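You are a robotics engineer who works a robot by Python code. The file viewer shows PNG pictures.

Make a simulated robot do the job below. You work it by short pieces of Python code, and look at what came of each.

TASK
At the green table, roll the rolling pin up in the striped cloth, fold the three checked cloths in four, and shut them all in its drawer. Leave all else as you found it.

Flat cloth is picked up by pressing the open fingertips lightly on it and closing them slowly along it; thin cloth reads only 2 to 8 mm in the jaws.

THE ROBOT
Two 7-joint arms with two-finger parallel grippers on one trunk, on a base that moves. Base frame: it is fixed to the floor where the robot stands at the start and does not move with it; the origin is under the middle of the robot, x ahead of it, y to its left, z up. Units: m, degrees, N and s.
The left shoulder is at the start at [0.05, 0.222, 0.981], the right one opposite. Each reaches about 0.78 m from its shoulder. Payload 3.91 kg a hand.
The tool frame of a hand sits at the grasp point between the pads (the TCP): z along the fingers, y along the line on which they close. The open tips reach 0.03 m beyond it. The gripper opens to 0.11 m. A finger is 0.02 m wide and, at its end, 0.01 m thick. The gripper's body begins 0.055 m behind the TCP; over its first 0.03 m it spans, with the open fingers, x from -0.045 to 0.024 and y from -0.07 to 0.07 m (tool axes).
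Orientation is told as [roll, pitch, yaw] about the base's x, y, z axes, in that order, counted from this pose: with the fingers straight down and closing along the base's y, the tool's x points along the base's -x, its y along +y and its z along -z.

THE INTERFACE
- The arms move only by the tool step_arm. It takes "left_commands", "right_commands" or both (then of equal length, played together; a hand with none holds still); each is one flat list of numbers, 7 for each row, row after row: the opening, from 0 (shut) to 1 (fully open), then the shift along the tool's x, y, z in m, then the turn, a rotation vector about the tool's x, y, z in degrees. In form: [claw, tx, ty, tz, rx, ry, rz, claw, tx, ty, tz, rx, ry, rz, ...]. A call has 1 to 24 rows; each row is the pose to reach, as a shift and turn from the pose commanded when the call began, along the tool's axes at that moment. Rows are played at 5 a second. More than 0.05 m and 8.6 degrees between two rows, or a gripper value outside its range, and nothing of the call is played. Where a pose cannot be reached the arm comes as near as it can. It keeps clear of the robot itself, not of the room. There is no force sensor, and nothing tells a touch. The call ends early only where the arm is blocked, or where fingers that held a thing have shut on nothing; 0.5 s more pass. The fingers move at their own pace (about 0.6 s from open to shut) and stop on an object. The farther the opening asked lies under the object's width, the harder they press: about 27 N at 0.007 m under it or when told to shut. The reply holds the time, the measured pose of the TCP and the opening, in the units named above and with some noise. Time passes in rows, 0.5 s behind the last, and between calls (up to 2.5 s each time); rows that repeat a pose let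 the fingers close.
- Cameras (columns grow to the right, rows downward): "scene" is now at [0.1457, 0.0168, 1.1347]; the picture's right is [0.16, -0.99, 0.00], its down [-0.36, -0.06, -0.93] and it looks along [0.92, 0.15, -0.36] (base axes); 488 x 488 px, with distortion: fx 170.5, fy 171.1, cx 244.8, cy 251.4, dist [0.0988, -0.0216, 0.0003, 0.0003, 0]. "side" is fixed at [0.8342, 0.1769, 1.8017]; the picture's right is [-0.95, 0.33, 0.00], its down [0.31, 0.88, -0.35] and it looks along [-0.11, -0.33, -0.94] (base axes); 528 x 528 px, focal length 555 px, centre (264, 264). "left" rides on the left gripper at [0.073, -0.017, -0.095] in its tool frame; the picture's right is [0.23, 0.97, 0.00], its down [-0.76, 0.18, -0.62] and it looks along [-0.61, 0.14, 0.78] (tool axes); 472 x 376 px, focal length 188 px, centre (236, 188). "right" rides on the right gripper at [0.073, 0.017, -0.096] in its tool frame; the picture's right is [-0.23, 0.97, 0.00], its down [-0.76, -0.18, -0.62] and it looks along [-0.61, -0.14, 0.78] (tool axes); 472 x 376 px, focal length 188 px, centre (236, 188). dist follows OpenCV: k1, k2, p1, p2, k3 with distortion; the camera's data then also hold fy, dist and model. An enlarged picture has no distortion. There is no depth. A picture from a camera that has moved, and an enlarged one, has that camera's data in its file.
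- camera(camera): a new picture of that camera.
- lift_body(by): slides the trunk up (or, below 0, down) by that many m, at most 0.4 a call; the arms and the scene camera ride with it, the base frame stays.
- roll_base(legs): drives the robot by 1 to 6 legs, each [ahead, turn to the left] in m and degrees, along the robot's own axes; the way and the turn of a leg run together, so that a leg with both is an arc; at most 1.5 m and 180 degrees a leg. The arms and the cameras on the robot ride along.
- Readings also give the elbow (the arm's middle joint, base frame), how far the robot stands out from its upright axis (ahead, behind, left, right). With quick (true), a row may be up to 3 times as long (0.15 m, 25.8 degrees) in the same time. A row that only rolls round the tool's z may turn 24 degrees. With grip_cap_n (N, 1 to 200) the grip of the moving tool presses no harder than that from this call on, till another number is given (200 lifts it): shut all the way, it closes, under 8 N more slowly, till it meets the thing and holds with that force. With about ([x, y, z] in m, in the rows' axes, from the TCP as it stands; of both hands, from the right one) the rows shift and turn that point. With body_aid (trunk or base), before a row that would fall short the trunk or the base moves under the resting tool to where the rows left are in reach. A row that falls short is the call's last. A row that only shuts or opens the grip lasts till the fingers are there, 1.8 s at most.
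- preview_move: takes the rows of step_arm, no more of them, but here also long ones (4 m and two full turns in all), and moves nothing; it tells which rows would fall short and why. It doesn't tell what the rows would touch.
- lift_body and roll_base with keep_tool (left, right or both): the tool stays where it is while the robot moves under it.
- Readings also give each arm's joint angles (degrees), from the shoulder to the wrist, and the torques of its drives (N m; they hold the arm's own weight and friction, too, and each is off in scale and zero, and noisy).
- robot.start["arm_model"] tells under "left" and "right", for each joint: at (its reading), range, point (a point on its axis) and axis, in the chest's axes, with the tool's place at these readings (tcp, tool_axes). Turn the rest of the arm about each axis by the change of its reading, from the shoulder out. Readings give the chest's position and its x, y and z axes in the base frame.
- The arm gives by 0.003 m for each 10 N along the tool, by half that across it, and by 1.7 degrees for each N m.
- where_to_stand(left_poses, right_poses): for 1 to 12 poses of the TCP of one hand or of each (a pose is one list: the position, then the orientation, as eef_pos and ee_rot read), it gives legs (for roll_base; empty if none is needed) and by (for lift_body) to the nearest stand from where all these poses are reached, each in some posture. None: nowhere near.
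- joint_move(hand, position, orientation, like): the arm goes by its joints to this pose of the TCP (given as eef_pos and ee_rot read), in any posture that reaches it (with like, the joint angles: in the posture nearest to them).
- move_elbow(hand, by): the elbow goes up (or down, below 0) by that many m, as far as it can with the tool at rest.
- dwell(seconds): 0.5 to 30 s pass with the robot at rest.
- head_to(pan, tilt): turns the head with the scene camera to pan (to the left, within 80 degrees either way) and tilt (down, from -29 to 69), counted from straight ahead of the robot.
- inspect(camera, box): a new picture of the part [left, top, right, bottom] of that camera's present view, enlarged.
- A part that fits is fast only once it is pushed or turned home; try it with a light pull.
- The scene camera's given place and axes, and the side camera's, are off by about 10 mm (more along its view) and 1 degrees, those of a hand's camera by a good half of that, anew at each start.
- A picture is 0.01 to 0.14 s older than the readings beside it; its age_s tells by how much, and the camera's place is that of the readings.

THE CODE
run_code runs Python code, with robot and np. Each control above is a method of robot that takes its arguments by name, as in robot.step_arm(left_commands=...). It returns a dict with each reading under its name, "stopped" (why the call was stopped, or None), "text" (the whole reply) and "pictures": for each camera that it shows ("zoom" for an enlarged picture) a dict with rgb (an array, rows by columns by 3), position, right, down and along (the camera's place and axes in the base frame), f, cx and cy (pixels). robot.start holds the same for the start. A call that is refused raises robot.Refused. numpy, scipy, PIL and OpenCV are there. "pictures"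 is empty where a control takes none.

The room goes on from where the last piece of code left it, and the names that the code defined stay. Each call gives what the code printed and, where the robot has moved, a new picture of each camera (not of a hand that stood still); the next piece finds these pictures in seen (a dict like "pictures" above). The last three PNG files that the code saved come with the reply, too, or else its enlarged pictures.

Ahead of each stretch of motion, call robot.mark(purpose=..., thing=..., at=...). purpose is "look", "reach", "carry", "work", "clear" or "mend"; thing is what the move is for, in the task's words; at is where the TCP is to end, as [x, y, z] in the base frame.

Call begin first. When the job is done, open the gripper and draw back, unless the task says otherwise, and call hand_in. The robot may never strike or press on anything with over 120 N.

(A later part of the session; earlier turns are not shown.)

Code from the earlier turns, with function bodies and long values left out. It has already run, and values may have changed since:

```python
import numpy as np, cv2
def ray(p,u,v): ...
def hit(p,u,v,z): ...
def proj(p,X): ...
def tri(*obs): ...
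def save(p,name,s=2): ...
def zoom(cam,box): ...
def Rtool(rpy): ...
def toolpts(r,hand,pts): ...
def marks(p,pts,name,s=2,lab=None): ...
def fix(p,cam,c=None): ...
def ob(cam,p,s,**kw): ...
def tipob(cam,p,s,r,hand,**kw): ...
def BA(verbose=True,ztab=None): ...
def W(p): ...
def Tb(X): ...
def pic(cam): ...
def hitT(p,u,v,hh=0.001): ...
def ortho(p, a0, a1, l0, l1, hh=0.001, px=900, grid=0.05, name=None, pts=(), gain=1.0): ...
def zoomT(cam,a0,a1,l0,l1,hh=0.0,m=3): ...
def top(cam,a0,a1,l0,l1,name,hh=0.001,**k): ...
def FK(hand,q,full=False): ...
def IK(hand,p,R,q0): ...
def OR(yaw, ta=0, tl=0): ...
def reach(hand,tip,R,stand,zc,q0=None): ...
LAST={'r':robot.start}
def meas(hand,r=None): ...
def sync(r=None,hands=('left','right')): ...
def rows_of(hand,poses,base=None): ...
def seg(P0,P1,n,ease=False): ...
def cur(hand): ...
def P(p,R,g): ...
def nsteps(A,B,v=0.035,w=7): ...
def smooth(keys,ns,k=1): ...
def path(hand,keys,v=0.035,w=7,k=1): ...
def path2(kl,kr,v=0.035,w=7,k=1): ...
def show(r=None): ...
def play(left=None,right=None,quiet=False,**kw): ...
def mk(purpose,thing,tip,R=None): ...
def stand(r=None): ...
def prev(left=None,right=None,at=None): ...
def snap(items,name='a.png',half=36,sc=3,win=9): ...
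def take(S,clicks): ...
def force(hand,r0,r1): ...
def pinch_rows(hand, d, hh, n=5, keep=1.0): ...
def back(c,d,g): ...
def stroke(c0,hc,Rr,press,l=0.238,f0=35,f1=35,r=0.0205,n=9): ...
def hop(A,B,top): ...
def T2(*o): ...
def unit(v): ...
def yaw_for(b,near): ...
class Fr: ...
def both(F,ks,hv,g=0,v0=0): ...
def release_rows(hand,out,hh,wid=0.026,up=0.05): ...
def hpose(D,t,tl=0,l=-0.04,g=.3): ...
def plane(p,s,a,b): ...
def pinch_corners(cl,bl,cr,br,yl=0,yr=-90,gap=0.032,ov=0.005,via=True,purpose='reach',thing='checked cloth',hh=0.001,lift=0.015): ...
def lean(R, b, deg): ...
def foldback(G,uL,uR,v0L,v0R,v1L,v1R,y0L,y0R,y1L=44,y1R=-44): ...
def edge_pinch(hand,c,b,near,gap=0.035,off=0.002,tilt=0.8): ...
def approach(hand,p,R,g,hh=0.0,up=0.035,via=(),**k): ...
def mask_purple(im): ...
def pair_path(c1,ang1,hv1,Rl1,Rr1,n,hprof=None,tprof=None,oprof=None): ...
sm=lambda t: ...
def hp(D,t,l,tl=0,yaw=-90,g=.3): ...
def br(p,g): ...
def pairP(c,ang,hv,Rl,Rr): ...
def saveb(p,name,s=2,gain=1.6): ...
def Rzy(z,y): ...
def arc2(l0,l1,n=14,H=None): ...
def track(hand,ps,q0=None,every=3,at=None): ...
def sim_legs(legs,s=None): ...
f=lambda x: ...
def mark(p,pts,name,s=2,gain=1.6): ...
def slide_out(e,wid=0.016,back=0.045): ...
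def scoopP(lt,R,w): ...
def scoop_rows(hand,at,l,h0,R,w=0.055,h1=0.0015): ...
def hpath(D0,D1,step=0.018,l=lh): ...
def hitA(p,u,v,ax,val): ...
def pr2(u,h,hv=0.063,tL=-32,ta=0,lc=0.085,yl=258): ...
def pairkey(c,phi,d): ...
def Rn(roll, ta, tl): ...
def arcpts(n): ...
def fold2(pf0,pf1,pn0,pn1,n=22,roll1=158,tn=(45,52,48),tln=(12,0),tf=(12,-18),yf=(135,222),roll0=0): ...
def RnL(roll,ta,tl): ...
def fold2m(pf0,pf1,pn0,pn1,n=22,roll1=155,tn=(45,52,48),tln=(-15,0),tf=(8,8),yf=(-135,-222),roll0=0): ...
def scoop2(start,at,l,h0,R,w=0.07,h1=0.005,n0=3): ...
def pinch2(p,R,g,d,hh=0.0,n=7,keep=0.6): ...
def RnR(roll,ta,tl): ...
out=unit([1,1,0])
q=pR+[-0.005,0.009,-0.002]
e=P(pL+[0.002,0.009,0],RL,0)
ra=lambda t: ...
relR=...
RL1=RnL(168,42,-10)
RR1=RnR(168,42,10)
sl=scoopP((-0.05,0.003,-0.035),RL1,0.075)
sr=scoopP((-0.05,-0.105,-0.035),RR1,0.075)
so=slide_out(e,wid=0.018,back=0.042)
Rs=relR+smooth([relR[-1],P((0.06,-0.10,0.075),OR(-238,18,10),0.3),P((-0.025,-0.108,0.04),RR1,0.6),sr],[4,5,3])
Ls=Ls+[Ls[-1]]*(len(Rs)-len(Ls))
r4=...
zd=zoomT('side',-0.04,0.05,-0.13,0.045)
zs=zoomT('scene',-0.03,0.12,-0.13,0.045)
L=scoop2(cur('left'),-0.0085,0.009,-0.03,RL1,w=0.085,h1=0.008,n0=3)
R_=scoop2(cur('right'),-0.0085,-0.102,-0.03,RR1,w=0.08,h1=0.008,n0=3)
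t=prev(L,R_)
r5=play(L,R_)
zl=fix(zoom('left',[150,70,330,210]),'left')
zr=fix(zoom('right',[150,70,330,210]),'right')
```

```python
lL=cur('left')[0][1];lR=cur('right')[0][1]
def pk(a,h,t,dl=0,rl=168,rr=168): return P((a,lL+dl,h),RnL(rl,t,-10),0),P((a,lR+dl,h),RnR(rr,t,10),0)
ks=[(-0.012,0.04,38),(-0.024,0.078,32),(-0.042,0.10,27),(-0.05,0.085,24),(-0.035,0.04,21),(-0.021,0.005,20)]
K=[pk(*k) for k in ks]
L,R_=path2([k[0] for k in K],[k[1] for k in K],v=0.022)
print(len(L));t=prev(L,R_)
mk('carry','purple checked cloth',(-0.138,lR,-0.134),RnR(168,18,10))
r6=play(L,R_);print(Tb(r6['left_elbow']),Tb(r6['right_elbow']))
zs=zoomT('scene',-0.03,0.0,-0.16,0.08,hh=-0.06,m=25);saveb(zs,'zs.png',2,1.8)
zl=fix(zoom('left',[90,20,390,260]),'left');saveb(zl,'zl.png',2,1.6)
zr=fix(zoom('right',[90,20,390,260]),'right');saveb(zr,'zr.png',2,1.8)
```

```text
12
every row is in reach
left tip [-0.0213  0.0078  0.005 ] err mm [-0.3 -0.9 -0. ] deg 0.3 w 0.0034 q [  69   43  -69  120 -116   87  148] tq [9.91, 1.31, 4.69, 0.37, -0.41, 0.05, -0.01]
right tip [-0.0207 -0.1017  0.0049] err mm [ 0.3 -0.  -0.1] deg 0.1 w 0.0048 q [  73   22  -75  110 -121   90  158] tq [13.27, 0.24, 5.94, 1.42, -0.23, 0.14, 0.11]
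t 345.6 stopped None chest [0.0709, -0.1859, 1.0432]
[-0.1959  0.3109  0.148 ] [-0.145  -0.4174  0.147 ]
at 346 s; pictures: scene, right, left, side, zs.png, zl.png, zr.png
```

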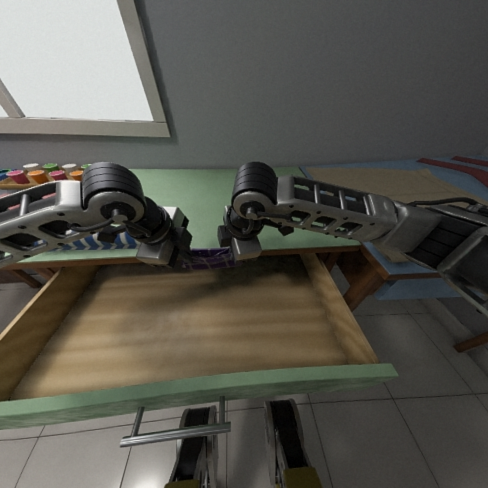

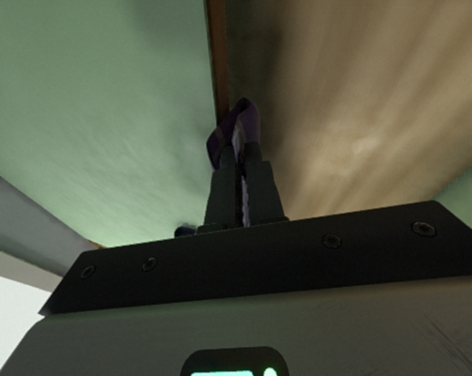

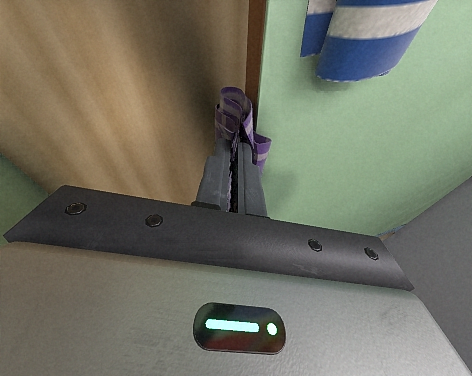

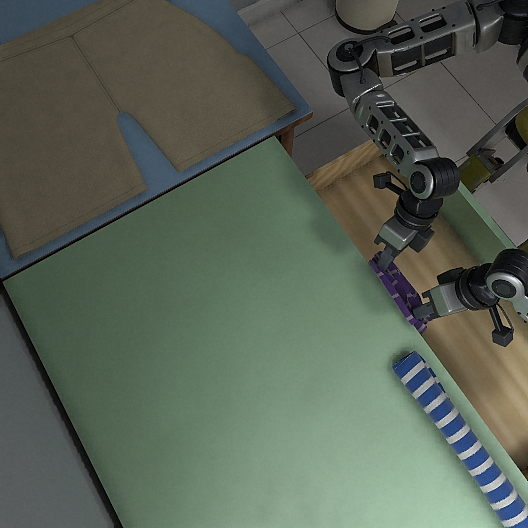

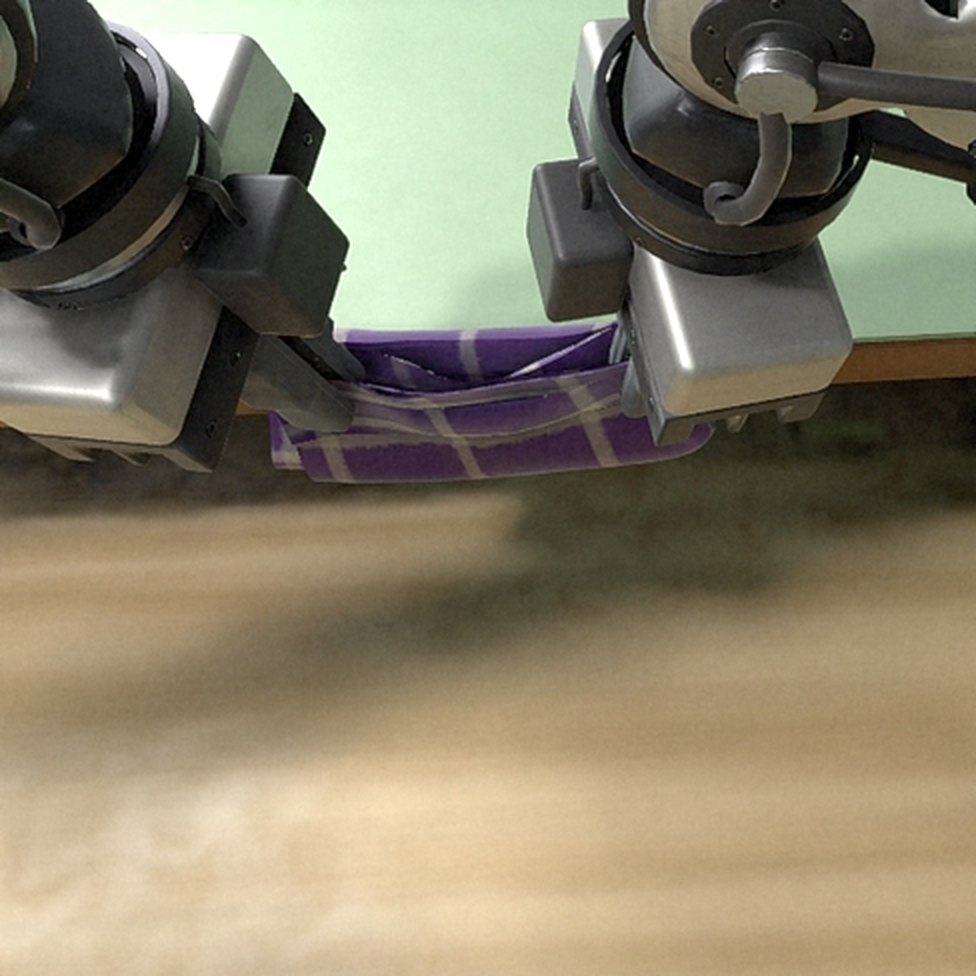

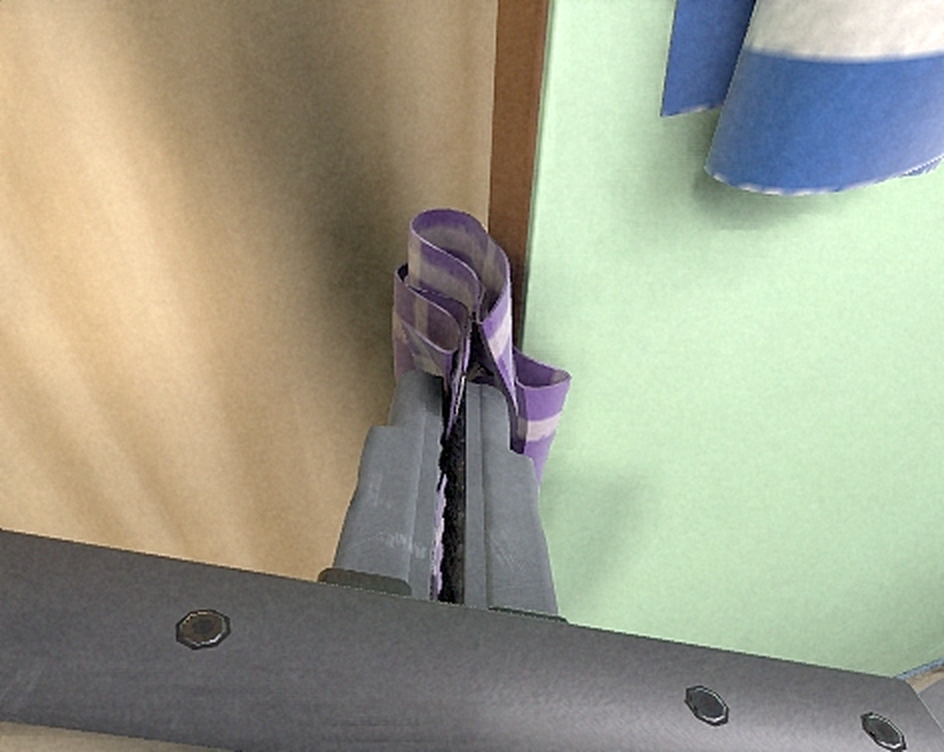

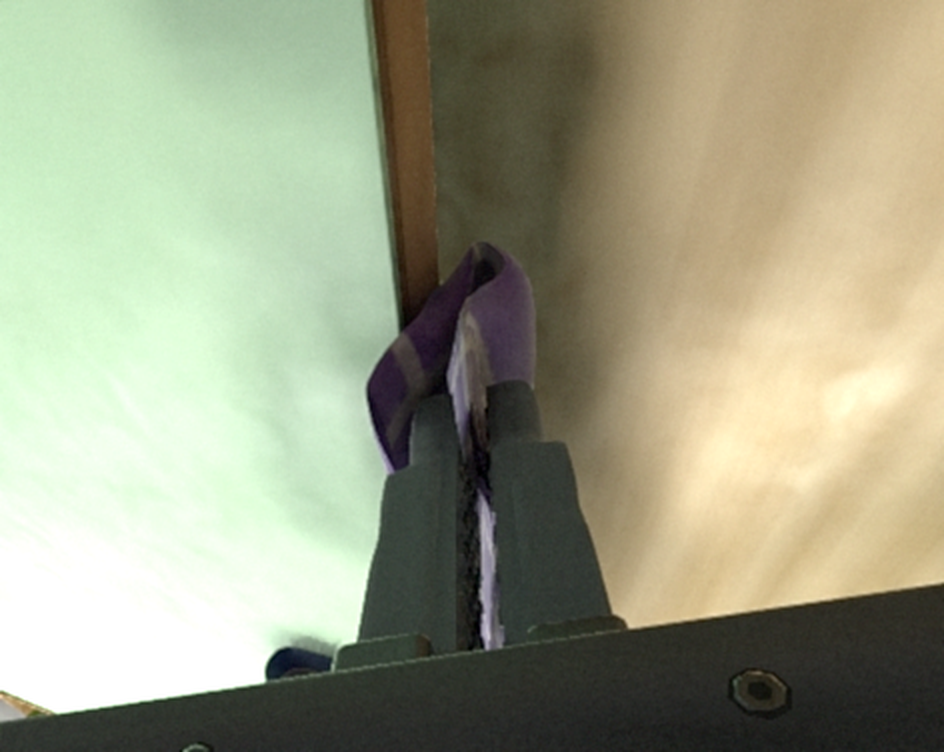

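```python
ks=[(-0.035,0.04,19),(-0.06,0.07,16),(-0.085,0.075,13),(-0.095,0.04,12)]
K=[pk(*k) for k in ks]
L,R_=path2([k[0] for k in K],[k[1] for k in K],v=0.022)
print(len(L));t=prev(L,R_)
mk('mend','purple checked cloth',R_[-1][0],R_[-1][1])
r6=play(L,R_);print(Tb(r6['left_elbow']),Tb(r6['right_elbow']))
zs=zoomT('scene',-0.1,-0.06,-0.16,0.08,hh=-0.03,m=25);saveb(zs,'zs.png',2,1.8)
zl=fix(zoom('left',[90,20,390,260]),'left');saveb(zl,'zl.png',2,1.6)
zr=fix(zoom('right',[90,20,390,260]),'right');saveb(zr,'zr.png',2,1.8)
```

```text
8
every row is in reach
left tip [-0.0952  0.008   0.0397] err mm [-0.2 -0.7 -0.3] deg 0.2 w 0.0034 q [  73   45  -65  130 -102   95  157] tq [9.32, 2.07, 4.46, -0.04, -0.21, -0.1, -0.12]
right tip [-0.0948 -0.1013  0.0408] err mm [0.2 0.4 0.8] deg 0.4 w 0.0048 q [  76   21  -70  119 -108   99  168] tq [11.89, 0.01, 5.36, 0.61, -0.11, 0.0, 0.02]
t 347.7 stopped None chest [0.0711, -0.1858, 1.041]
[-0.1955  0.3169  0.166 ] [-0.14   -0.4135  0.16  ]
at 349 s; pictures: scene, right, left, side, zs.png, zl.png, zr.png
```

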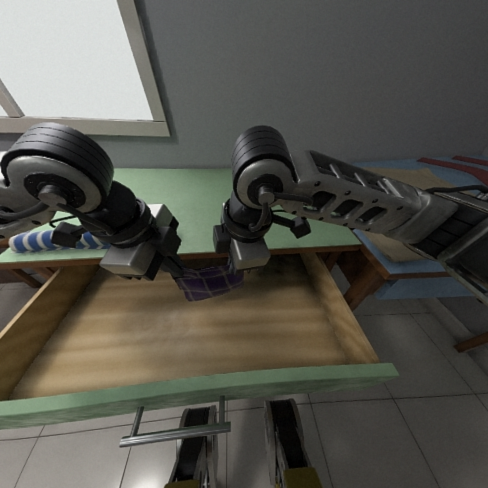

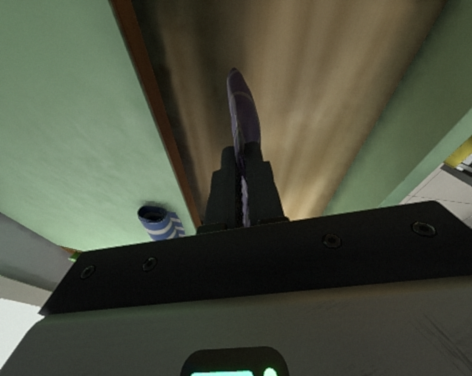

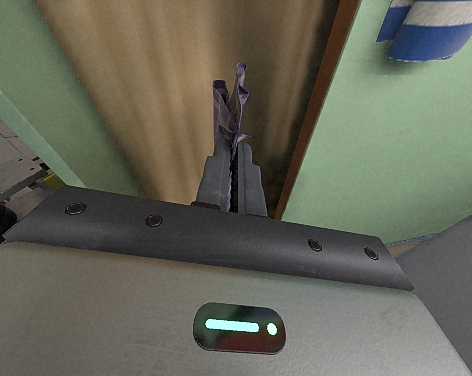

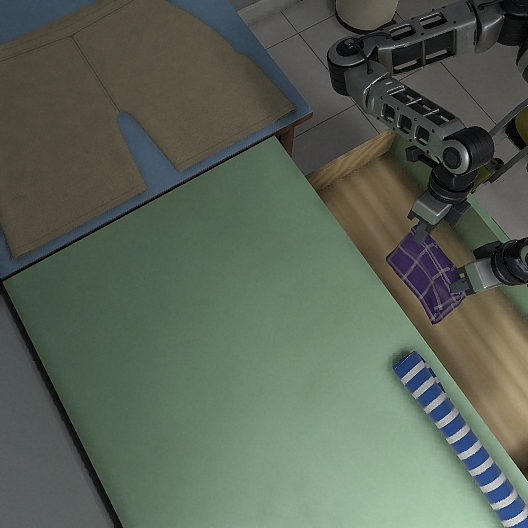

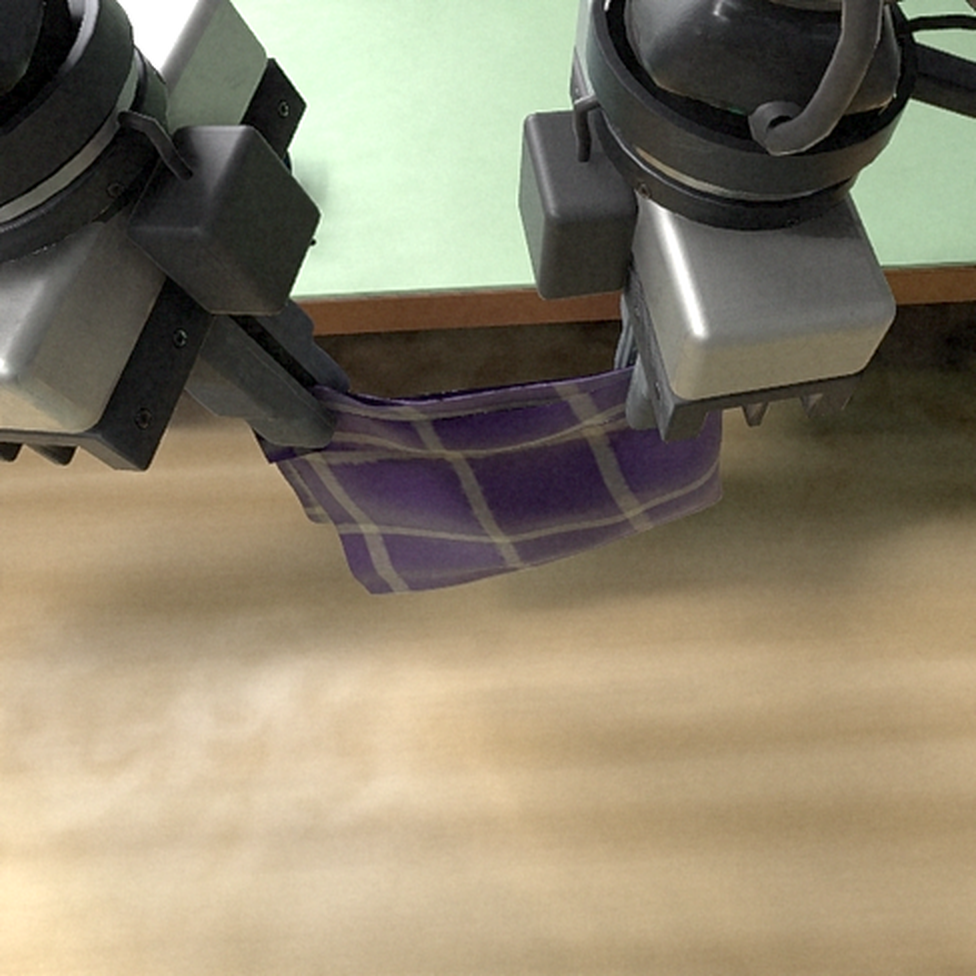

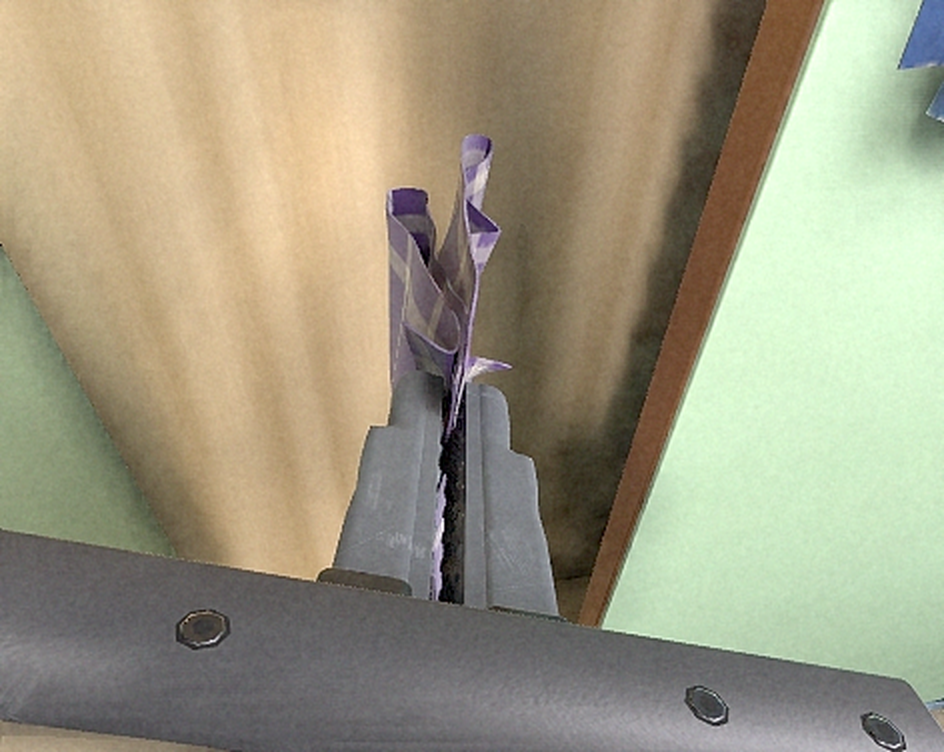

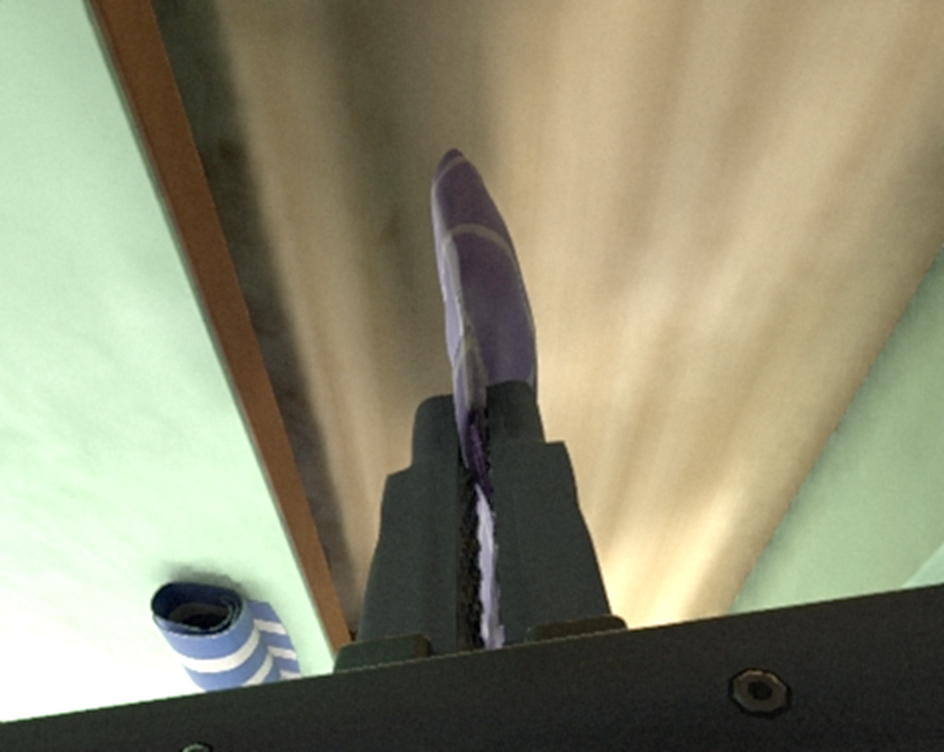

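```python
ks=[(-0.07,0.025,16),(-0.045,0.01,20),(-0.03,-0.005,22),(-0.028,-0.022,23),(-0.04,-0.045,23),(-0.062,-0.07,22),(-0.088,-0.097,21),(-0.113,-0.119,20),(-0.136,-0.132,19)]
K=[pk(*k,rl=166,rr=164) for k in ks]
L,R_=path2([k[0] for k in K],[k[1] for k in K],v=0.02)
print(len(L));t=prev(L,R_)
track('left',L,every=6);track('right',R_,every=6)
if 'every row' in t:
    mk('carry','purple checked cloth',R_[-1][0],R_[-1][1])
    r7=play(L,R_);print(Tb(r7['left_elbow']),Tb(r7['right_elbow']))
    zl=fix(zoom('left',[90,20,390,260]),'left');saveb(zl,'zl.png',2,1.9)
    zr=fix(zoom('right',[90,20,390,260]),'right');saveb(zr,'zr.png',2,2.0)
```

```text
17
every row is in reach
0 [  73.   45.  -66.  129. -105.   94.  155.] 0.0 elbow [-0.197  0.317  0.163] wrist [-0.135  0.047  0.243]
6 [  66.   45.  -73.  124. -123.   83.  149.] 0.0 elbow [-0.206  0.318  0.138] wrist [-0.115  0.047  0.179]
12 [  55.   48.  -80.  130. -137.   79.  156.] 0.0 elbow [-0.234  0.328  0.104] wrist [-0.166  0.047  0.106]
16 [  49.   49.  -84.  134. -145.   78.  160.] 0.0 elbow [-0.252  0.332  0.086] wrist [-0.207  0.047  0.073]
0 [  76.   22.  -72.  118. -111.   98.  165.] 0.0 elbow [-0.141 -0.416  0.158] wrist [-0.135 -0.14   0.243]
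6 [  71.   23.  -79.  113. -127.   87.  157.] 0.0 elbow [-0.15  -0.423  0.137] wrist [-0.115 -0.14   0.179]
12 [  62.   24.  -87.  119. -138.   85.  165.] 0.0 elbow [-0.17  -0.428  0.093] wrist [-0.166 -0.14   0.106]
16 [  57.   24.  -92.  123. -144.   85.  170.] 0.0 elbow [-0.184 -0.428  0.069] wrist [-0.207 -0.14   0.073]
left tip [-0.1345  0.0079 -0.1277] err mm [ 1.5 -0.8  4.3] deg 1.1 w 0.0037 q [  48   49  -83  134 -146   78  160] tq [3.98, 3.34, 0.65, 1.48, 0.48, 0.59, 0.0]
right tip [-0.136  -0.1016 -0.1317] err mm [-0.   0.1  0.3] deg 0.4 w 0.0051 q [  53   24  -89  123 -146   87  168] tq [9.7, -0.2, 3.98, 2.89, 0.03, 0.21, 0.02]
t 352.8 stopped None chest [0.0708, -0.186, 1.0421]
[-0.2554  0.3329  0.084 ] [-0.1936 -0.4277  0.056 ]
at 353 s; pictures: scene, right, left, side, zl.png, zr.png
```

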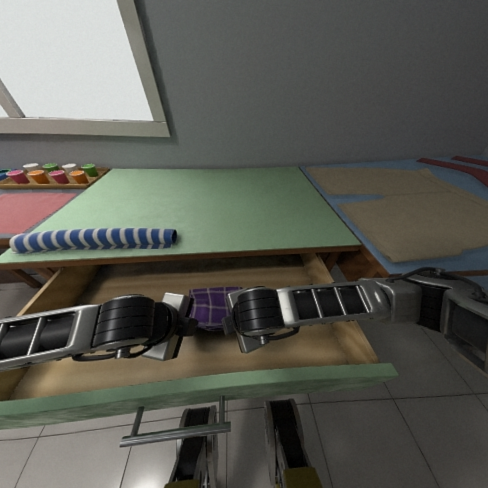

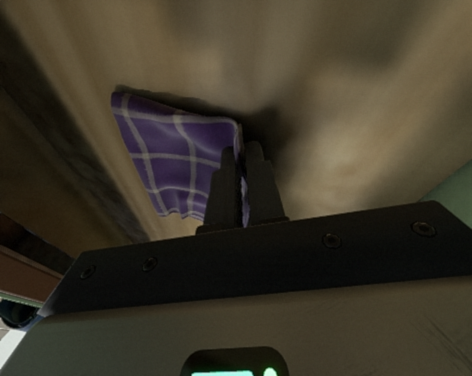

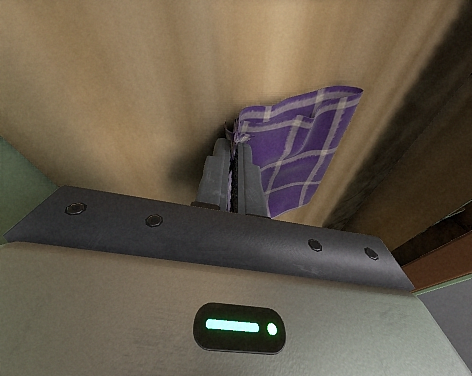

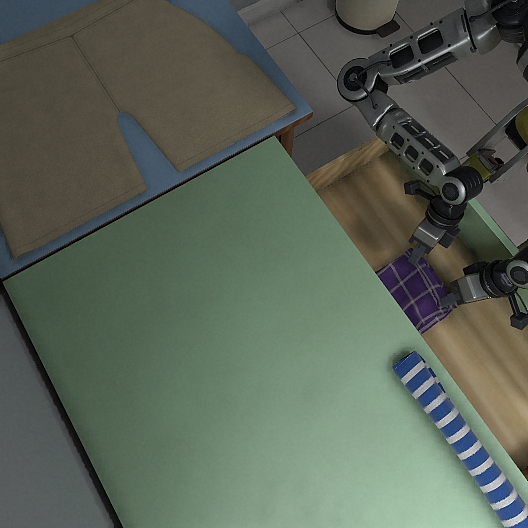

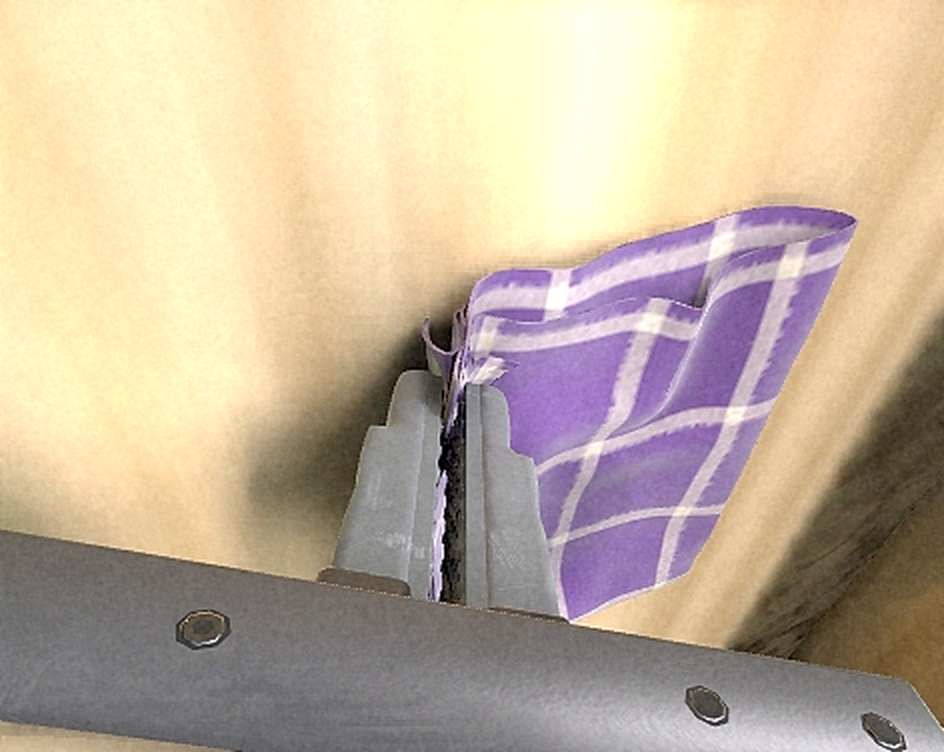

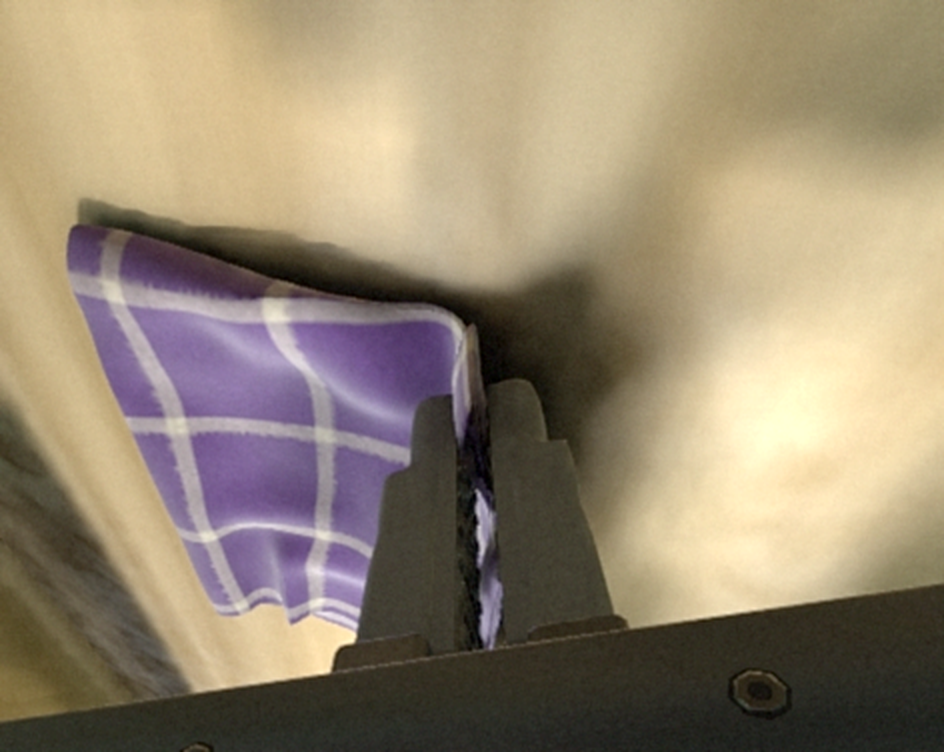

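```python
def rel_low(e,w=0.02):
    p,R,_=e;up=R[:,1]*np.sign(R[2,1]);z=R[:,2];p=p+[0,0,0.003]
    return [P(p,R,0.012/0.11),P(p-up*0.003,R,w/0.11),P(p-up*0.005-z*0.012,R,w/0.11),P(p-up*0.006-z*0.028,R,w/0.11),P(p-up*0.004-z*0.045,R,w/0.11)]
L=rel_low(cur('left'));R_=rel_low(cur('right'))
L+=smooth([L[-1],P((-0.13,0.03,-0.02),RnL(160,19,-8),0.3),P((-0.08,0.10,0.07),RnL(135,20,-4),0.4)],[3,4])
R_+=smooth([R_[-1],P((-0.13,-0.125,-0.02),RnR(155,19,8),0.3),P((-0.08,-0.22,0.07),RnR(130,20,4),0.4)],[3,4])
t=prev(L,R_)
if 'every row' in t:
    mk('clear','purple checked cloth',R_[-1][0],R_[-1][1])
    r8=play(L,R_)
    zs=top('scene',-0.24,0.06,-0.2,0.1,'ts.png',hh=-0.138,grid=0.02,gain=1.8)
    zd=top('side',-0.24,0.06,-0.2,0.1,'td.png',hh=-0.138,grid=0.02,gain=1.5)
    saveb(zs,'zs.png',2,1.8)
```

```text
every row is in reach
left tip [-0.0808  0.1     0.0704] err mm [-0.8 -0.   0.4] deg 0.3 w 0.0439 q [  77   62  -63  134 -101   95  114] tq [8.26, 1.89, 4.66, -0.42, -0.2, -0.21, -0.13]
right tip [-0.0799 -0.2204  0.0706] err mm [ 0.1 -0.4  0.6] deg 0.3 w 0.0442 q [  79   42  -66  131 -106  102  122] tq [10.47, 0.41, 5.24, -0.06, -0.19, -0.2, 0.0]
t 355.9 stopped None chest [0.071, -0.1858, 1.0423]
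at 356 s; pictures: scene, right, left, side, ts.png, td.png, zs.png
```

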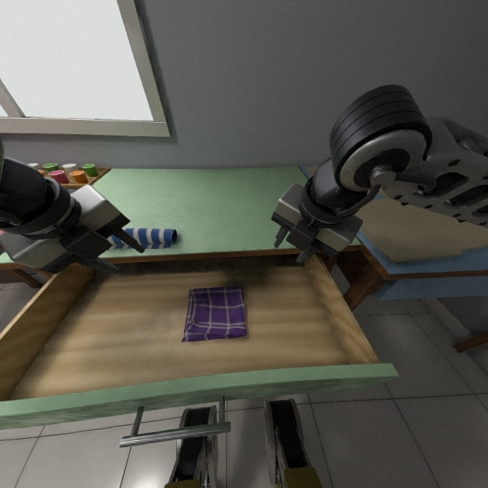

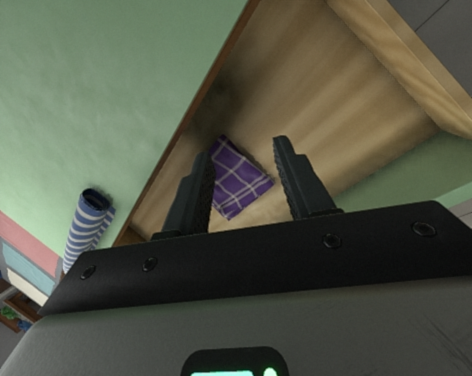

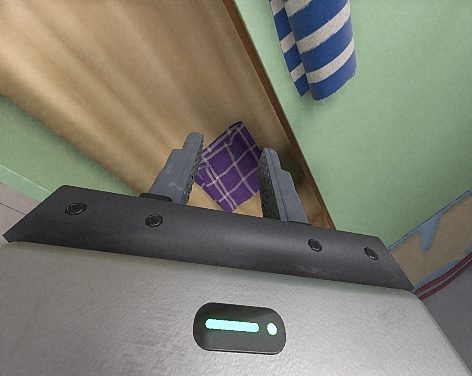

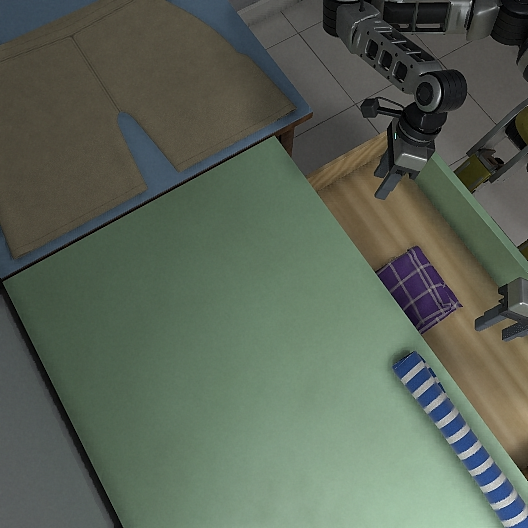

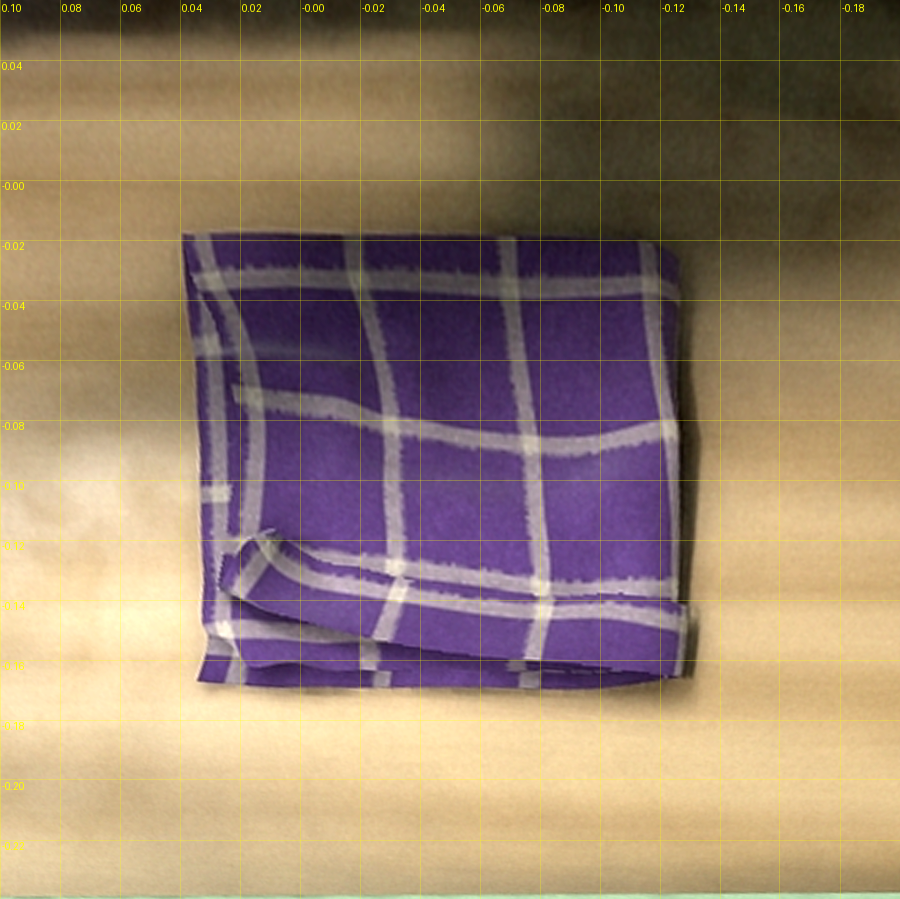

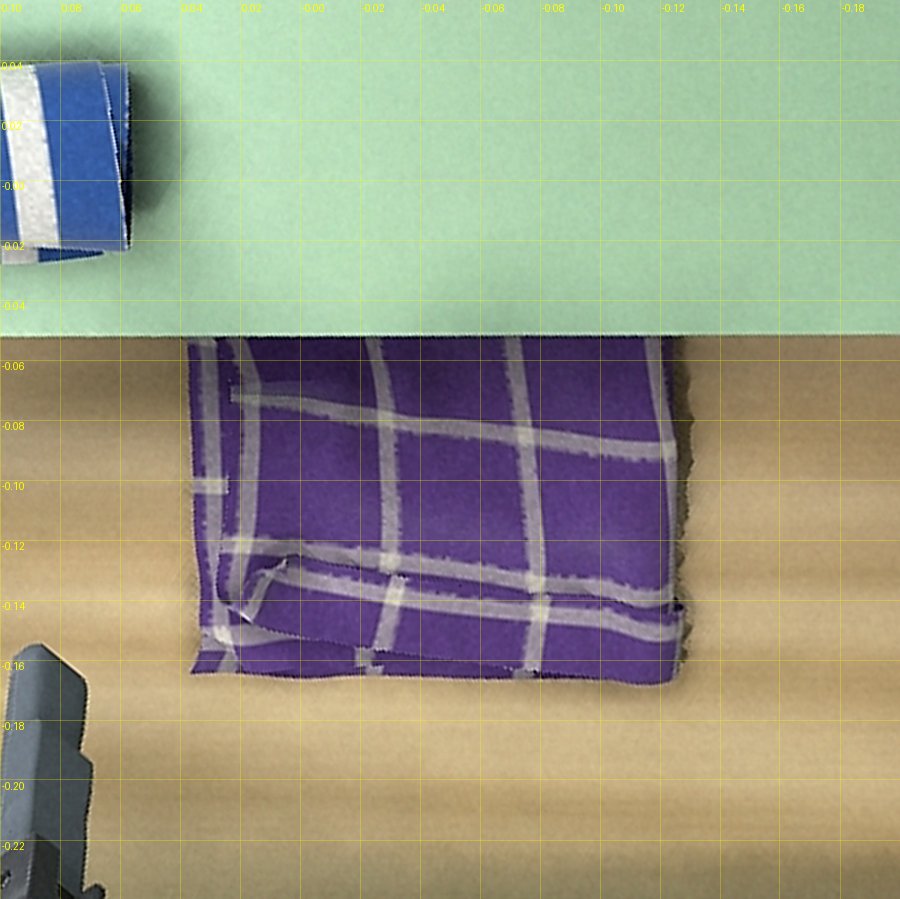

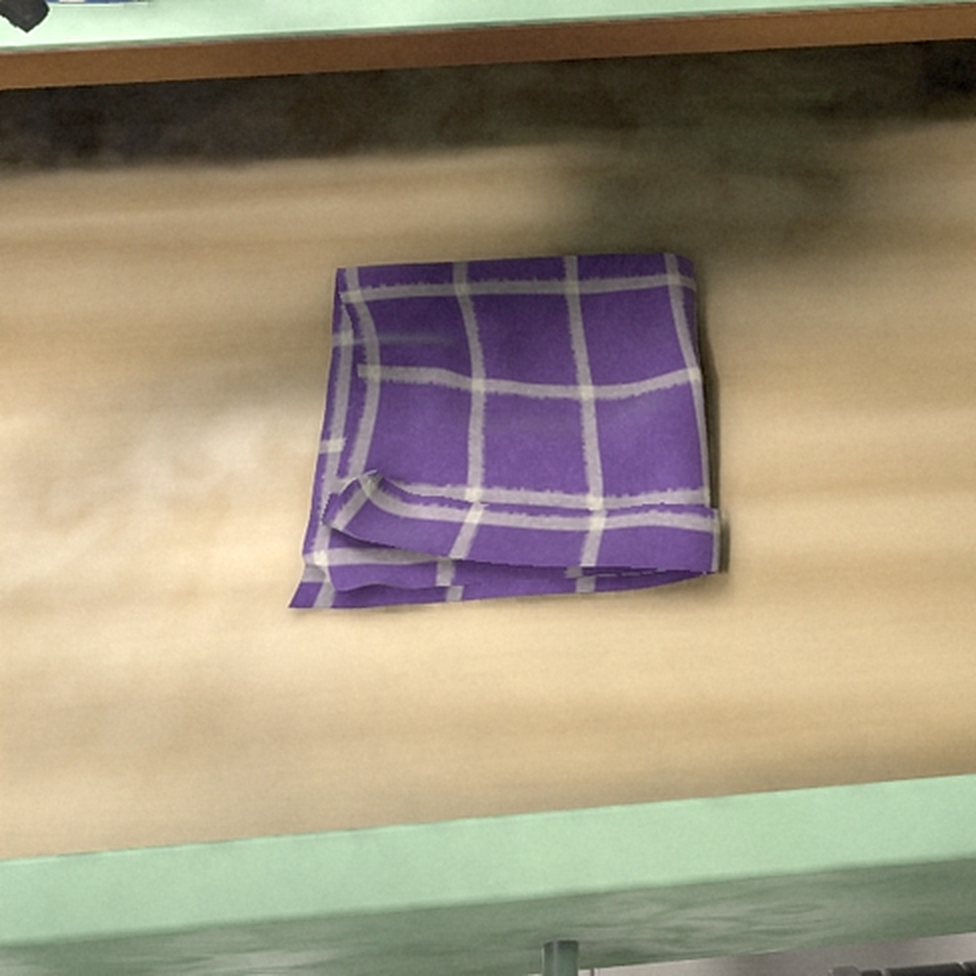

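```python
robot.mark(purpose='look',thing='checked cloths',at=[float(x) for x in LAST['r']['right_eef_pos']])
r=robot.head_to(pan=-75,tilt=15);print(r['text'][:200])
pR80=pic('scene');saveb(pR80,'s.png',2,1.5)
```

```text
t: 357.7
left_eef_pos: [0.3902, 0.0953, 0.9166]
left_ee_rot: [17.3, 11.2, -120.8]
left_grip_width: 0.0439
left_joint angles: [76.9, 61.5, -62.8, 134.5, -101.3, 94.8, 113.9]
left_joint torques: [8.06,
at 358 s; pictures: scene, side, s.png
```

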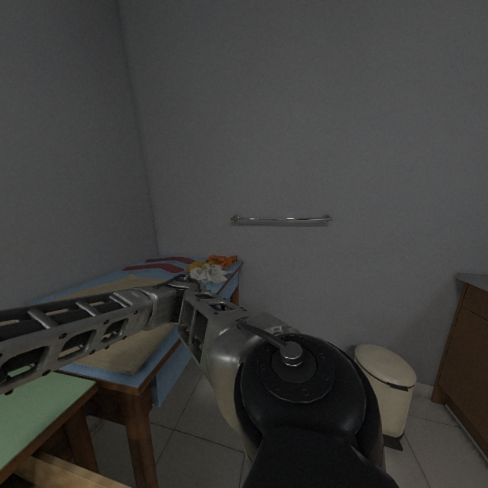

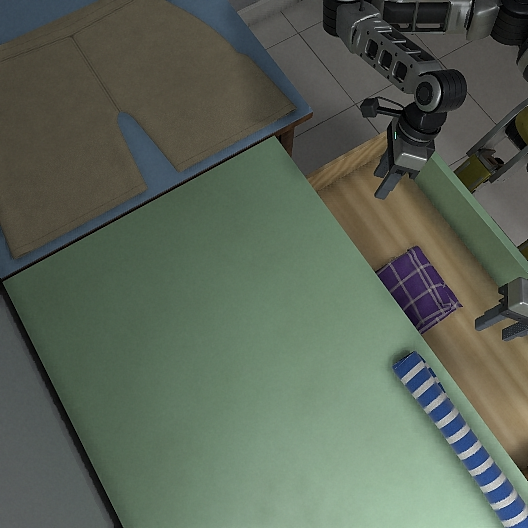

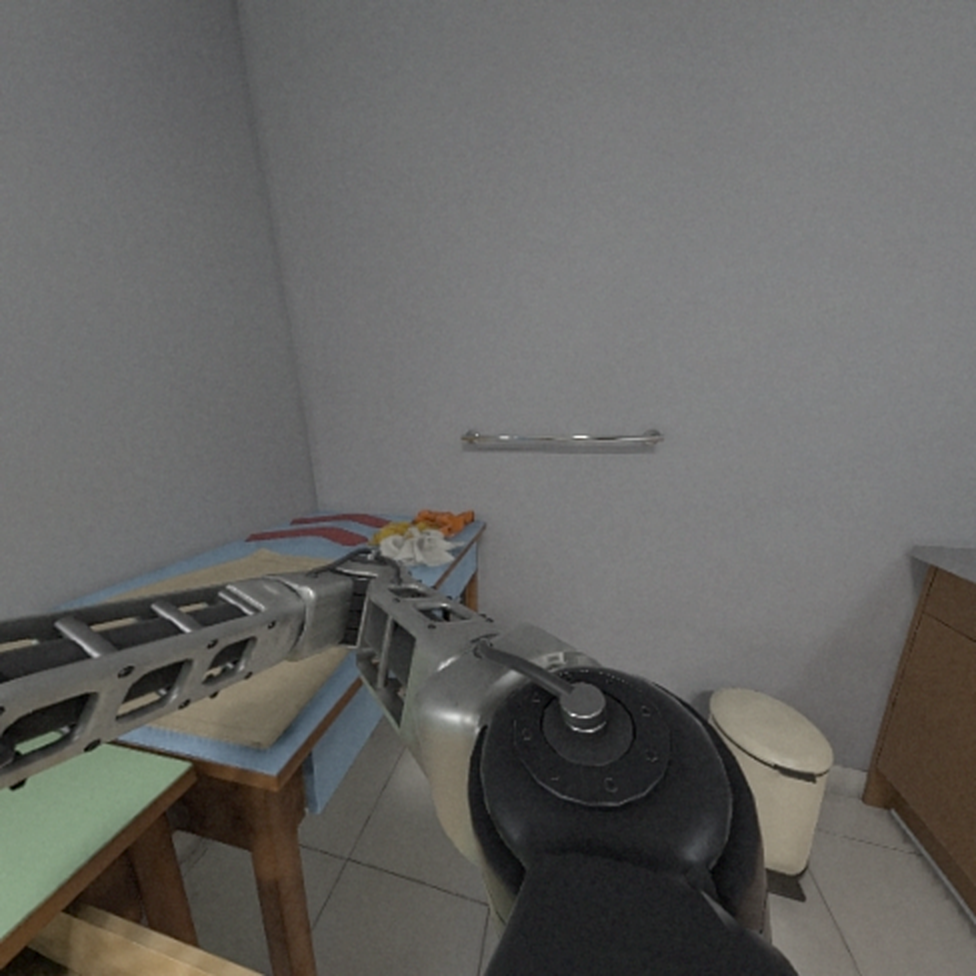

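```python
zh=fix(zoom('scene',[172,232,252,312]),'scene');saveb(zh,'zh.png',2,1.6)
zh2=fix(zoom('scene',[100,215,260,375]),'scene');saveb(zh2,'zh2.png',2,1.6)
for n,(u,v) in dict(white=(420,555),yellow=(392,535),orange=(445,523),corner=(486,522)).items(): print(n,hitT(pR80,u/2,v/2,0.0))
```

```text
white [ 0.0063 -1.0335  0.    ]
yellow [ 0.1664 -1.1652  0.    ]
orange [ 0.0443 -1.3217  0.    ]
corner [-0.0978 -1.3659  0.    ]
at 358 s; pictures: zh.png, zh2.png
```

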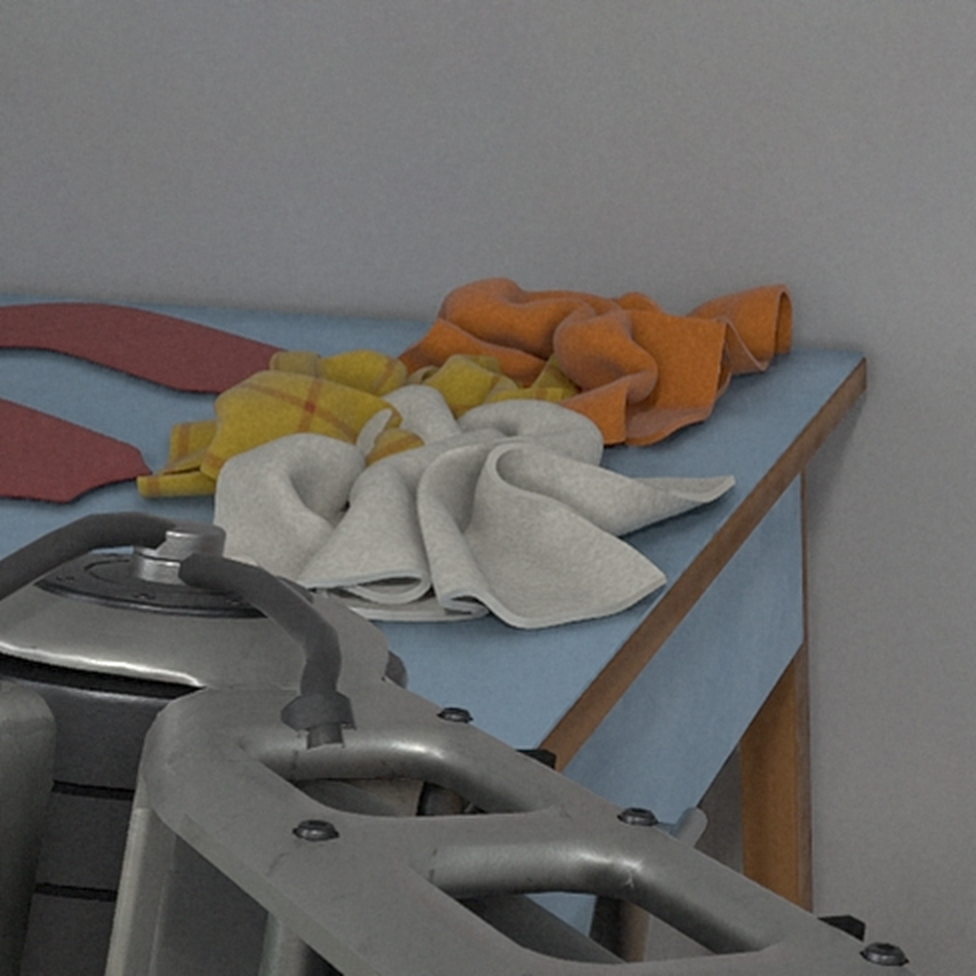

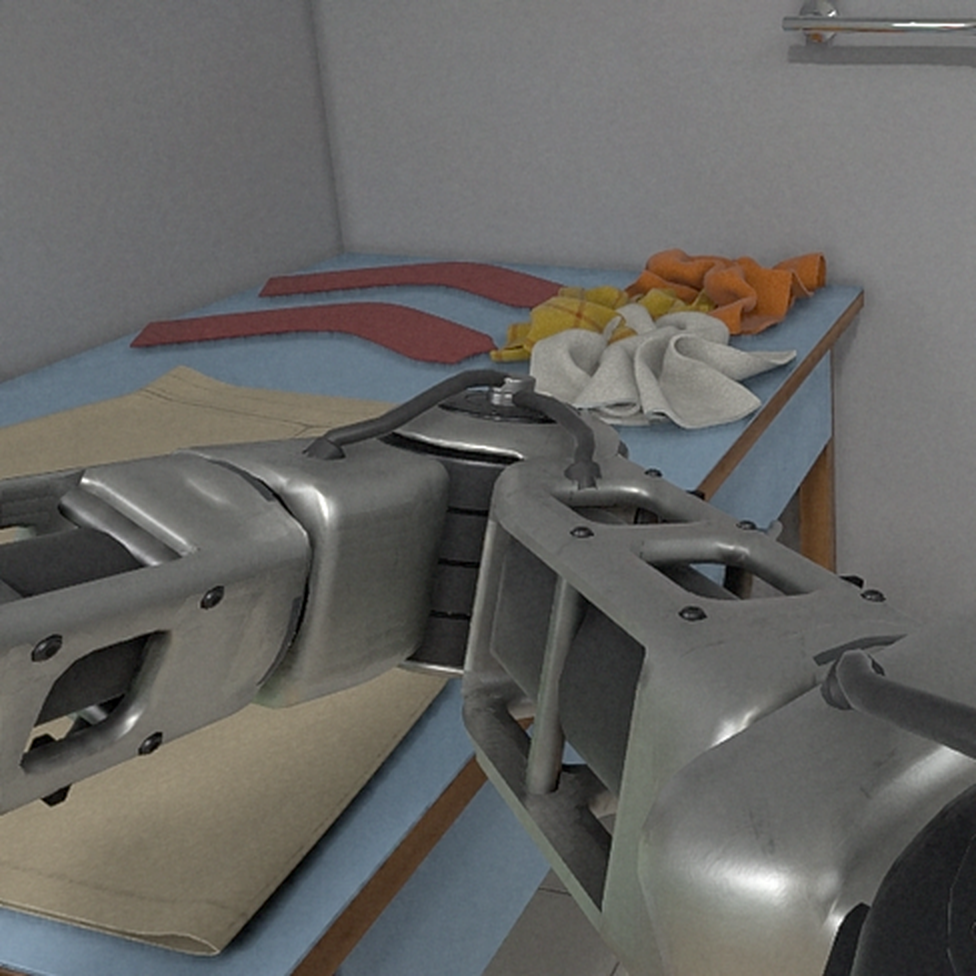

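```python
r=robot.head_to(pan=75,tilt=15)
pL80=pic('scene');saveb(pL80,'s.png',2,1.3)
```

```text
at 360 s; pictures: scene, side, s.png
```

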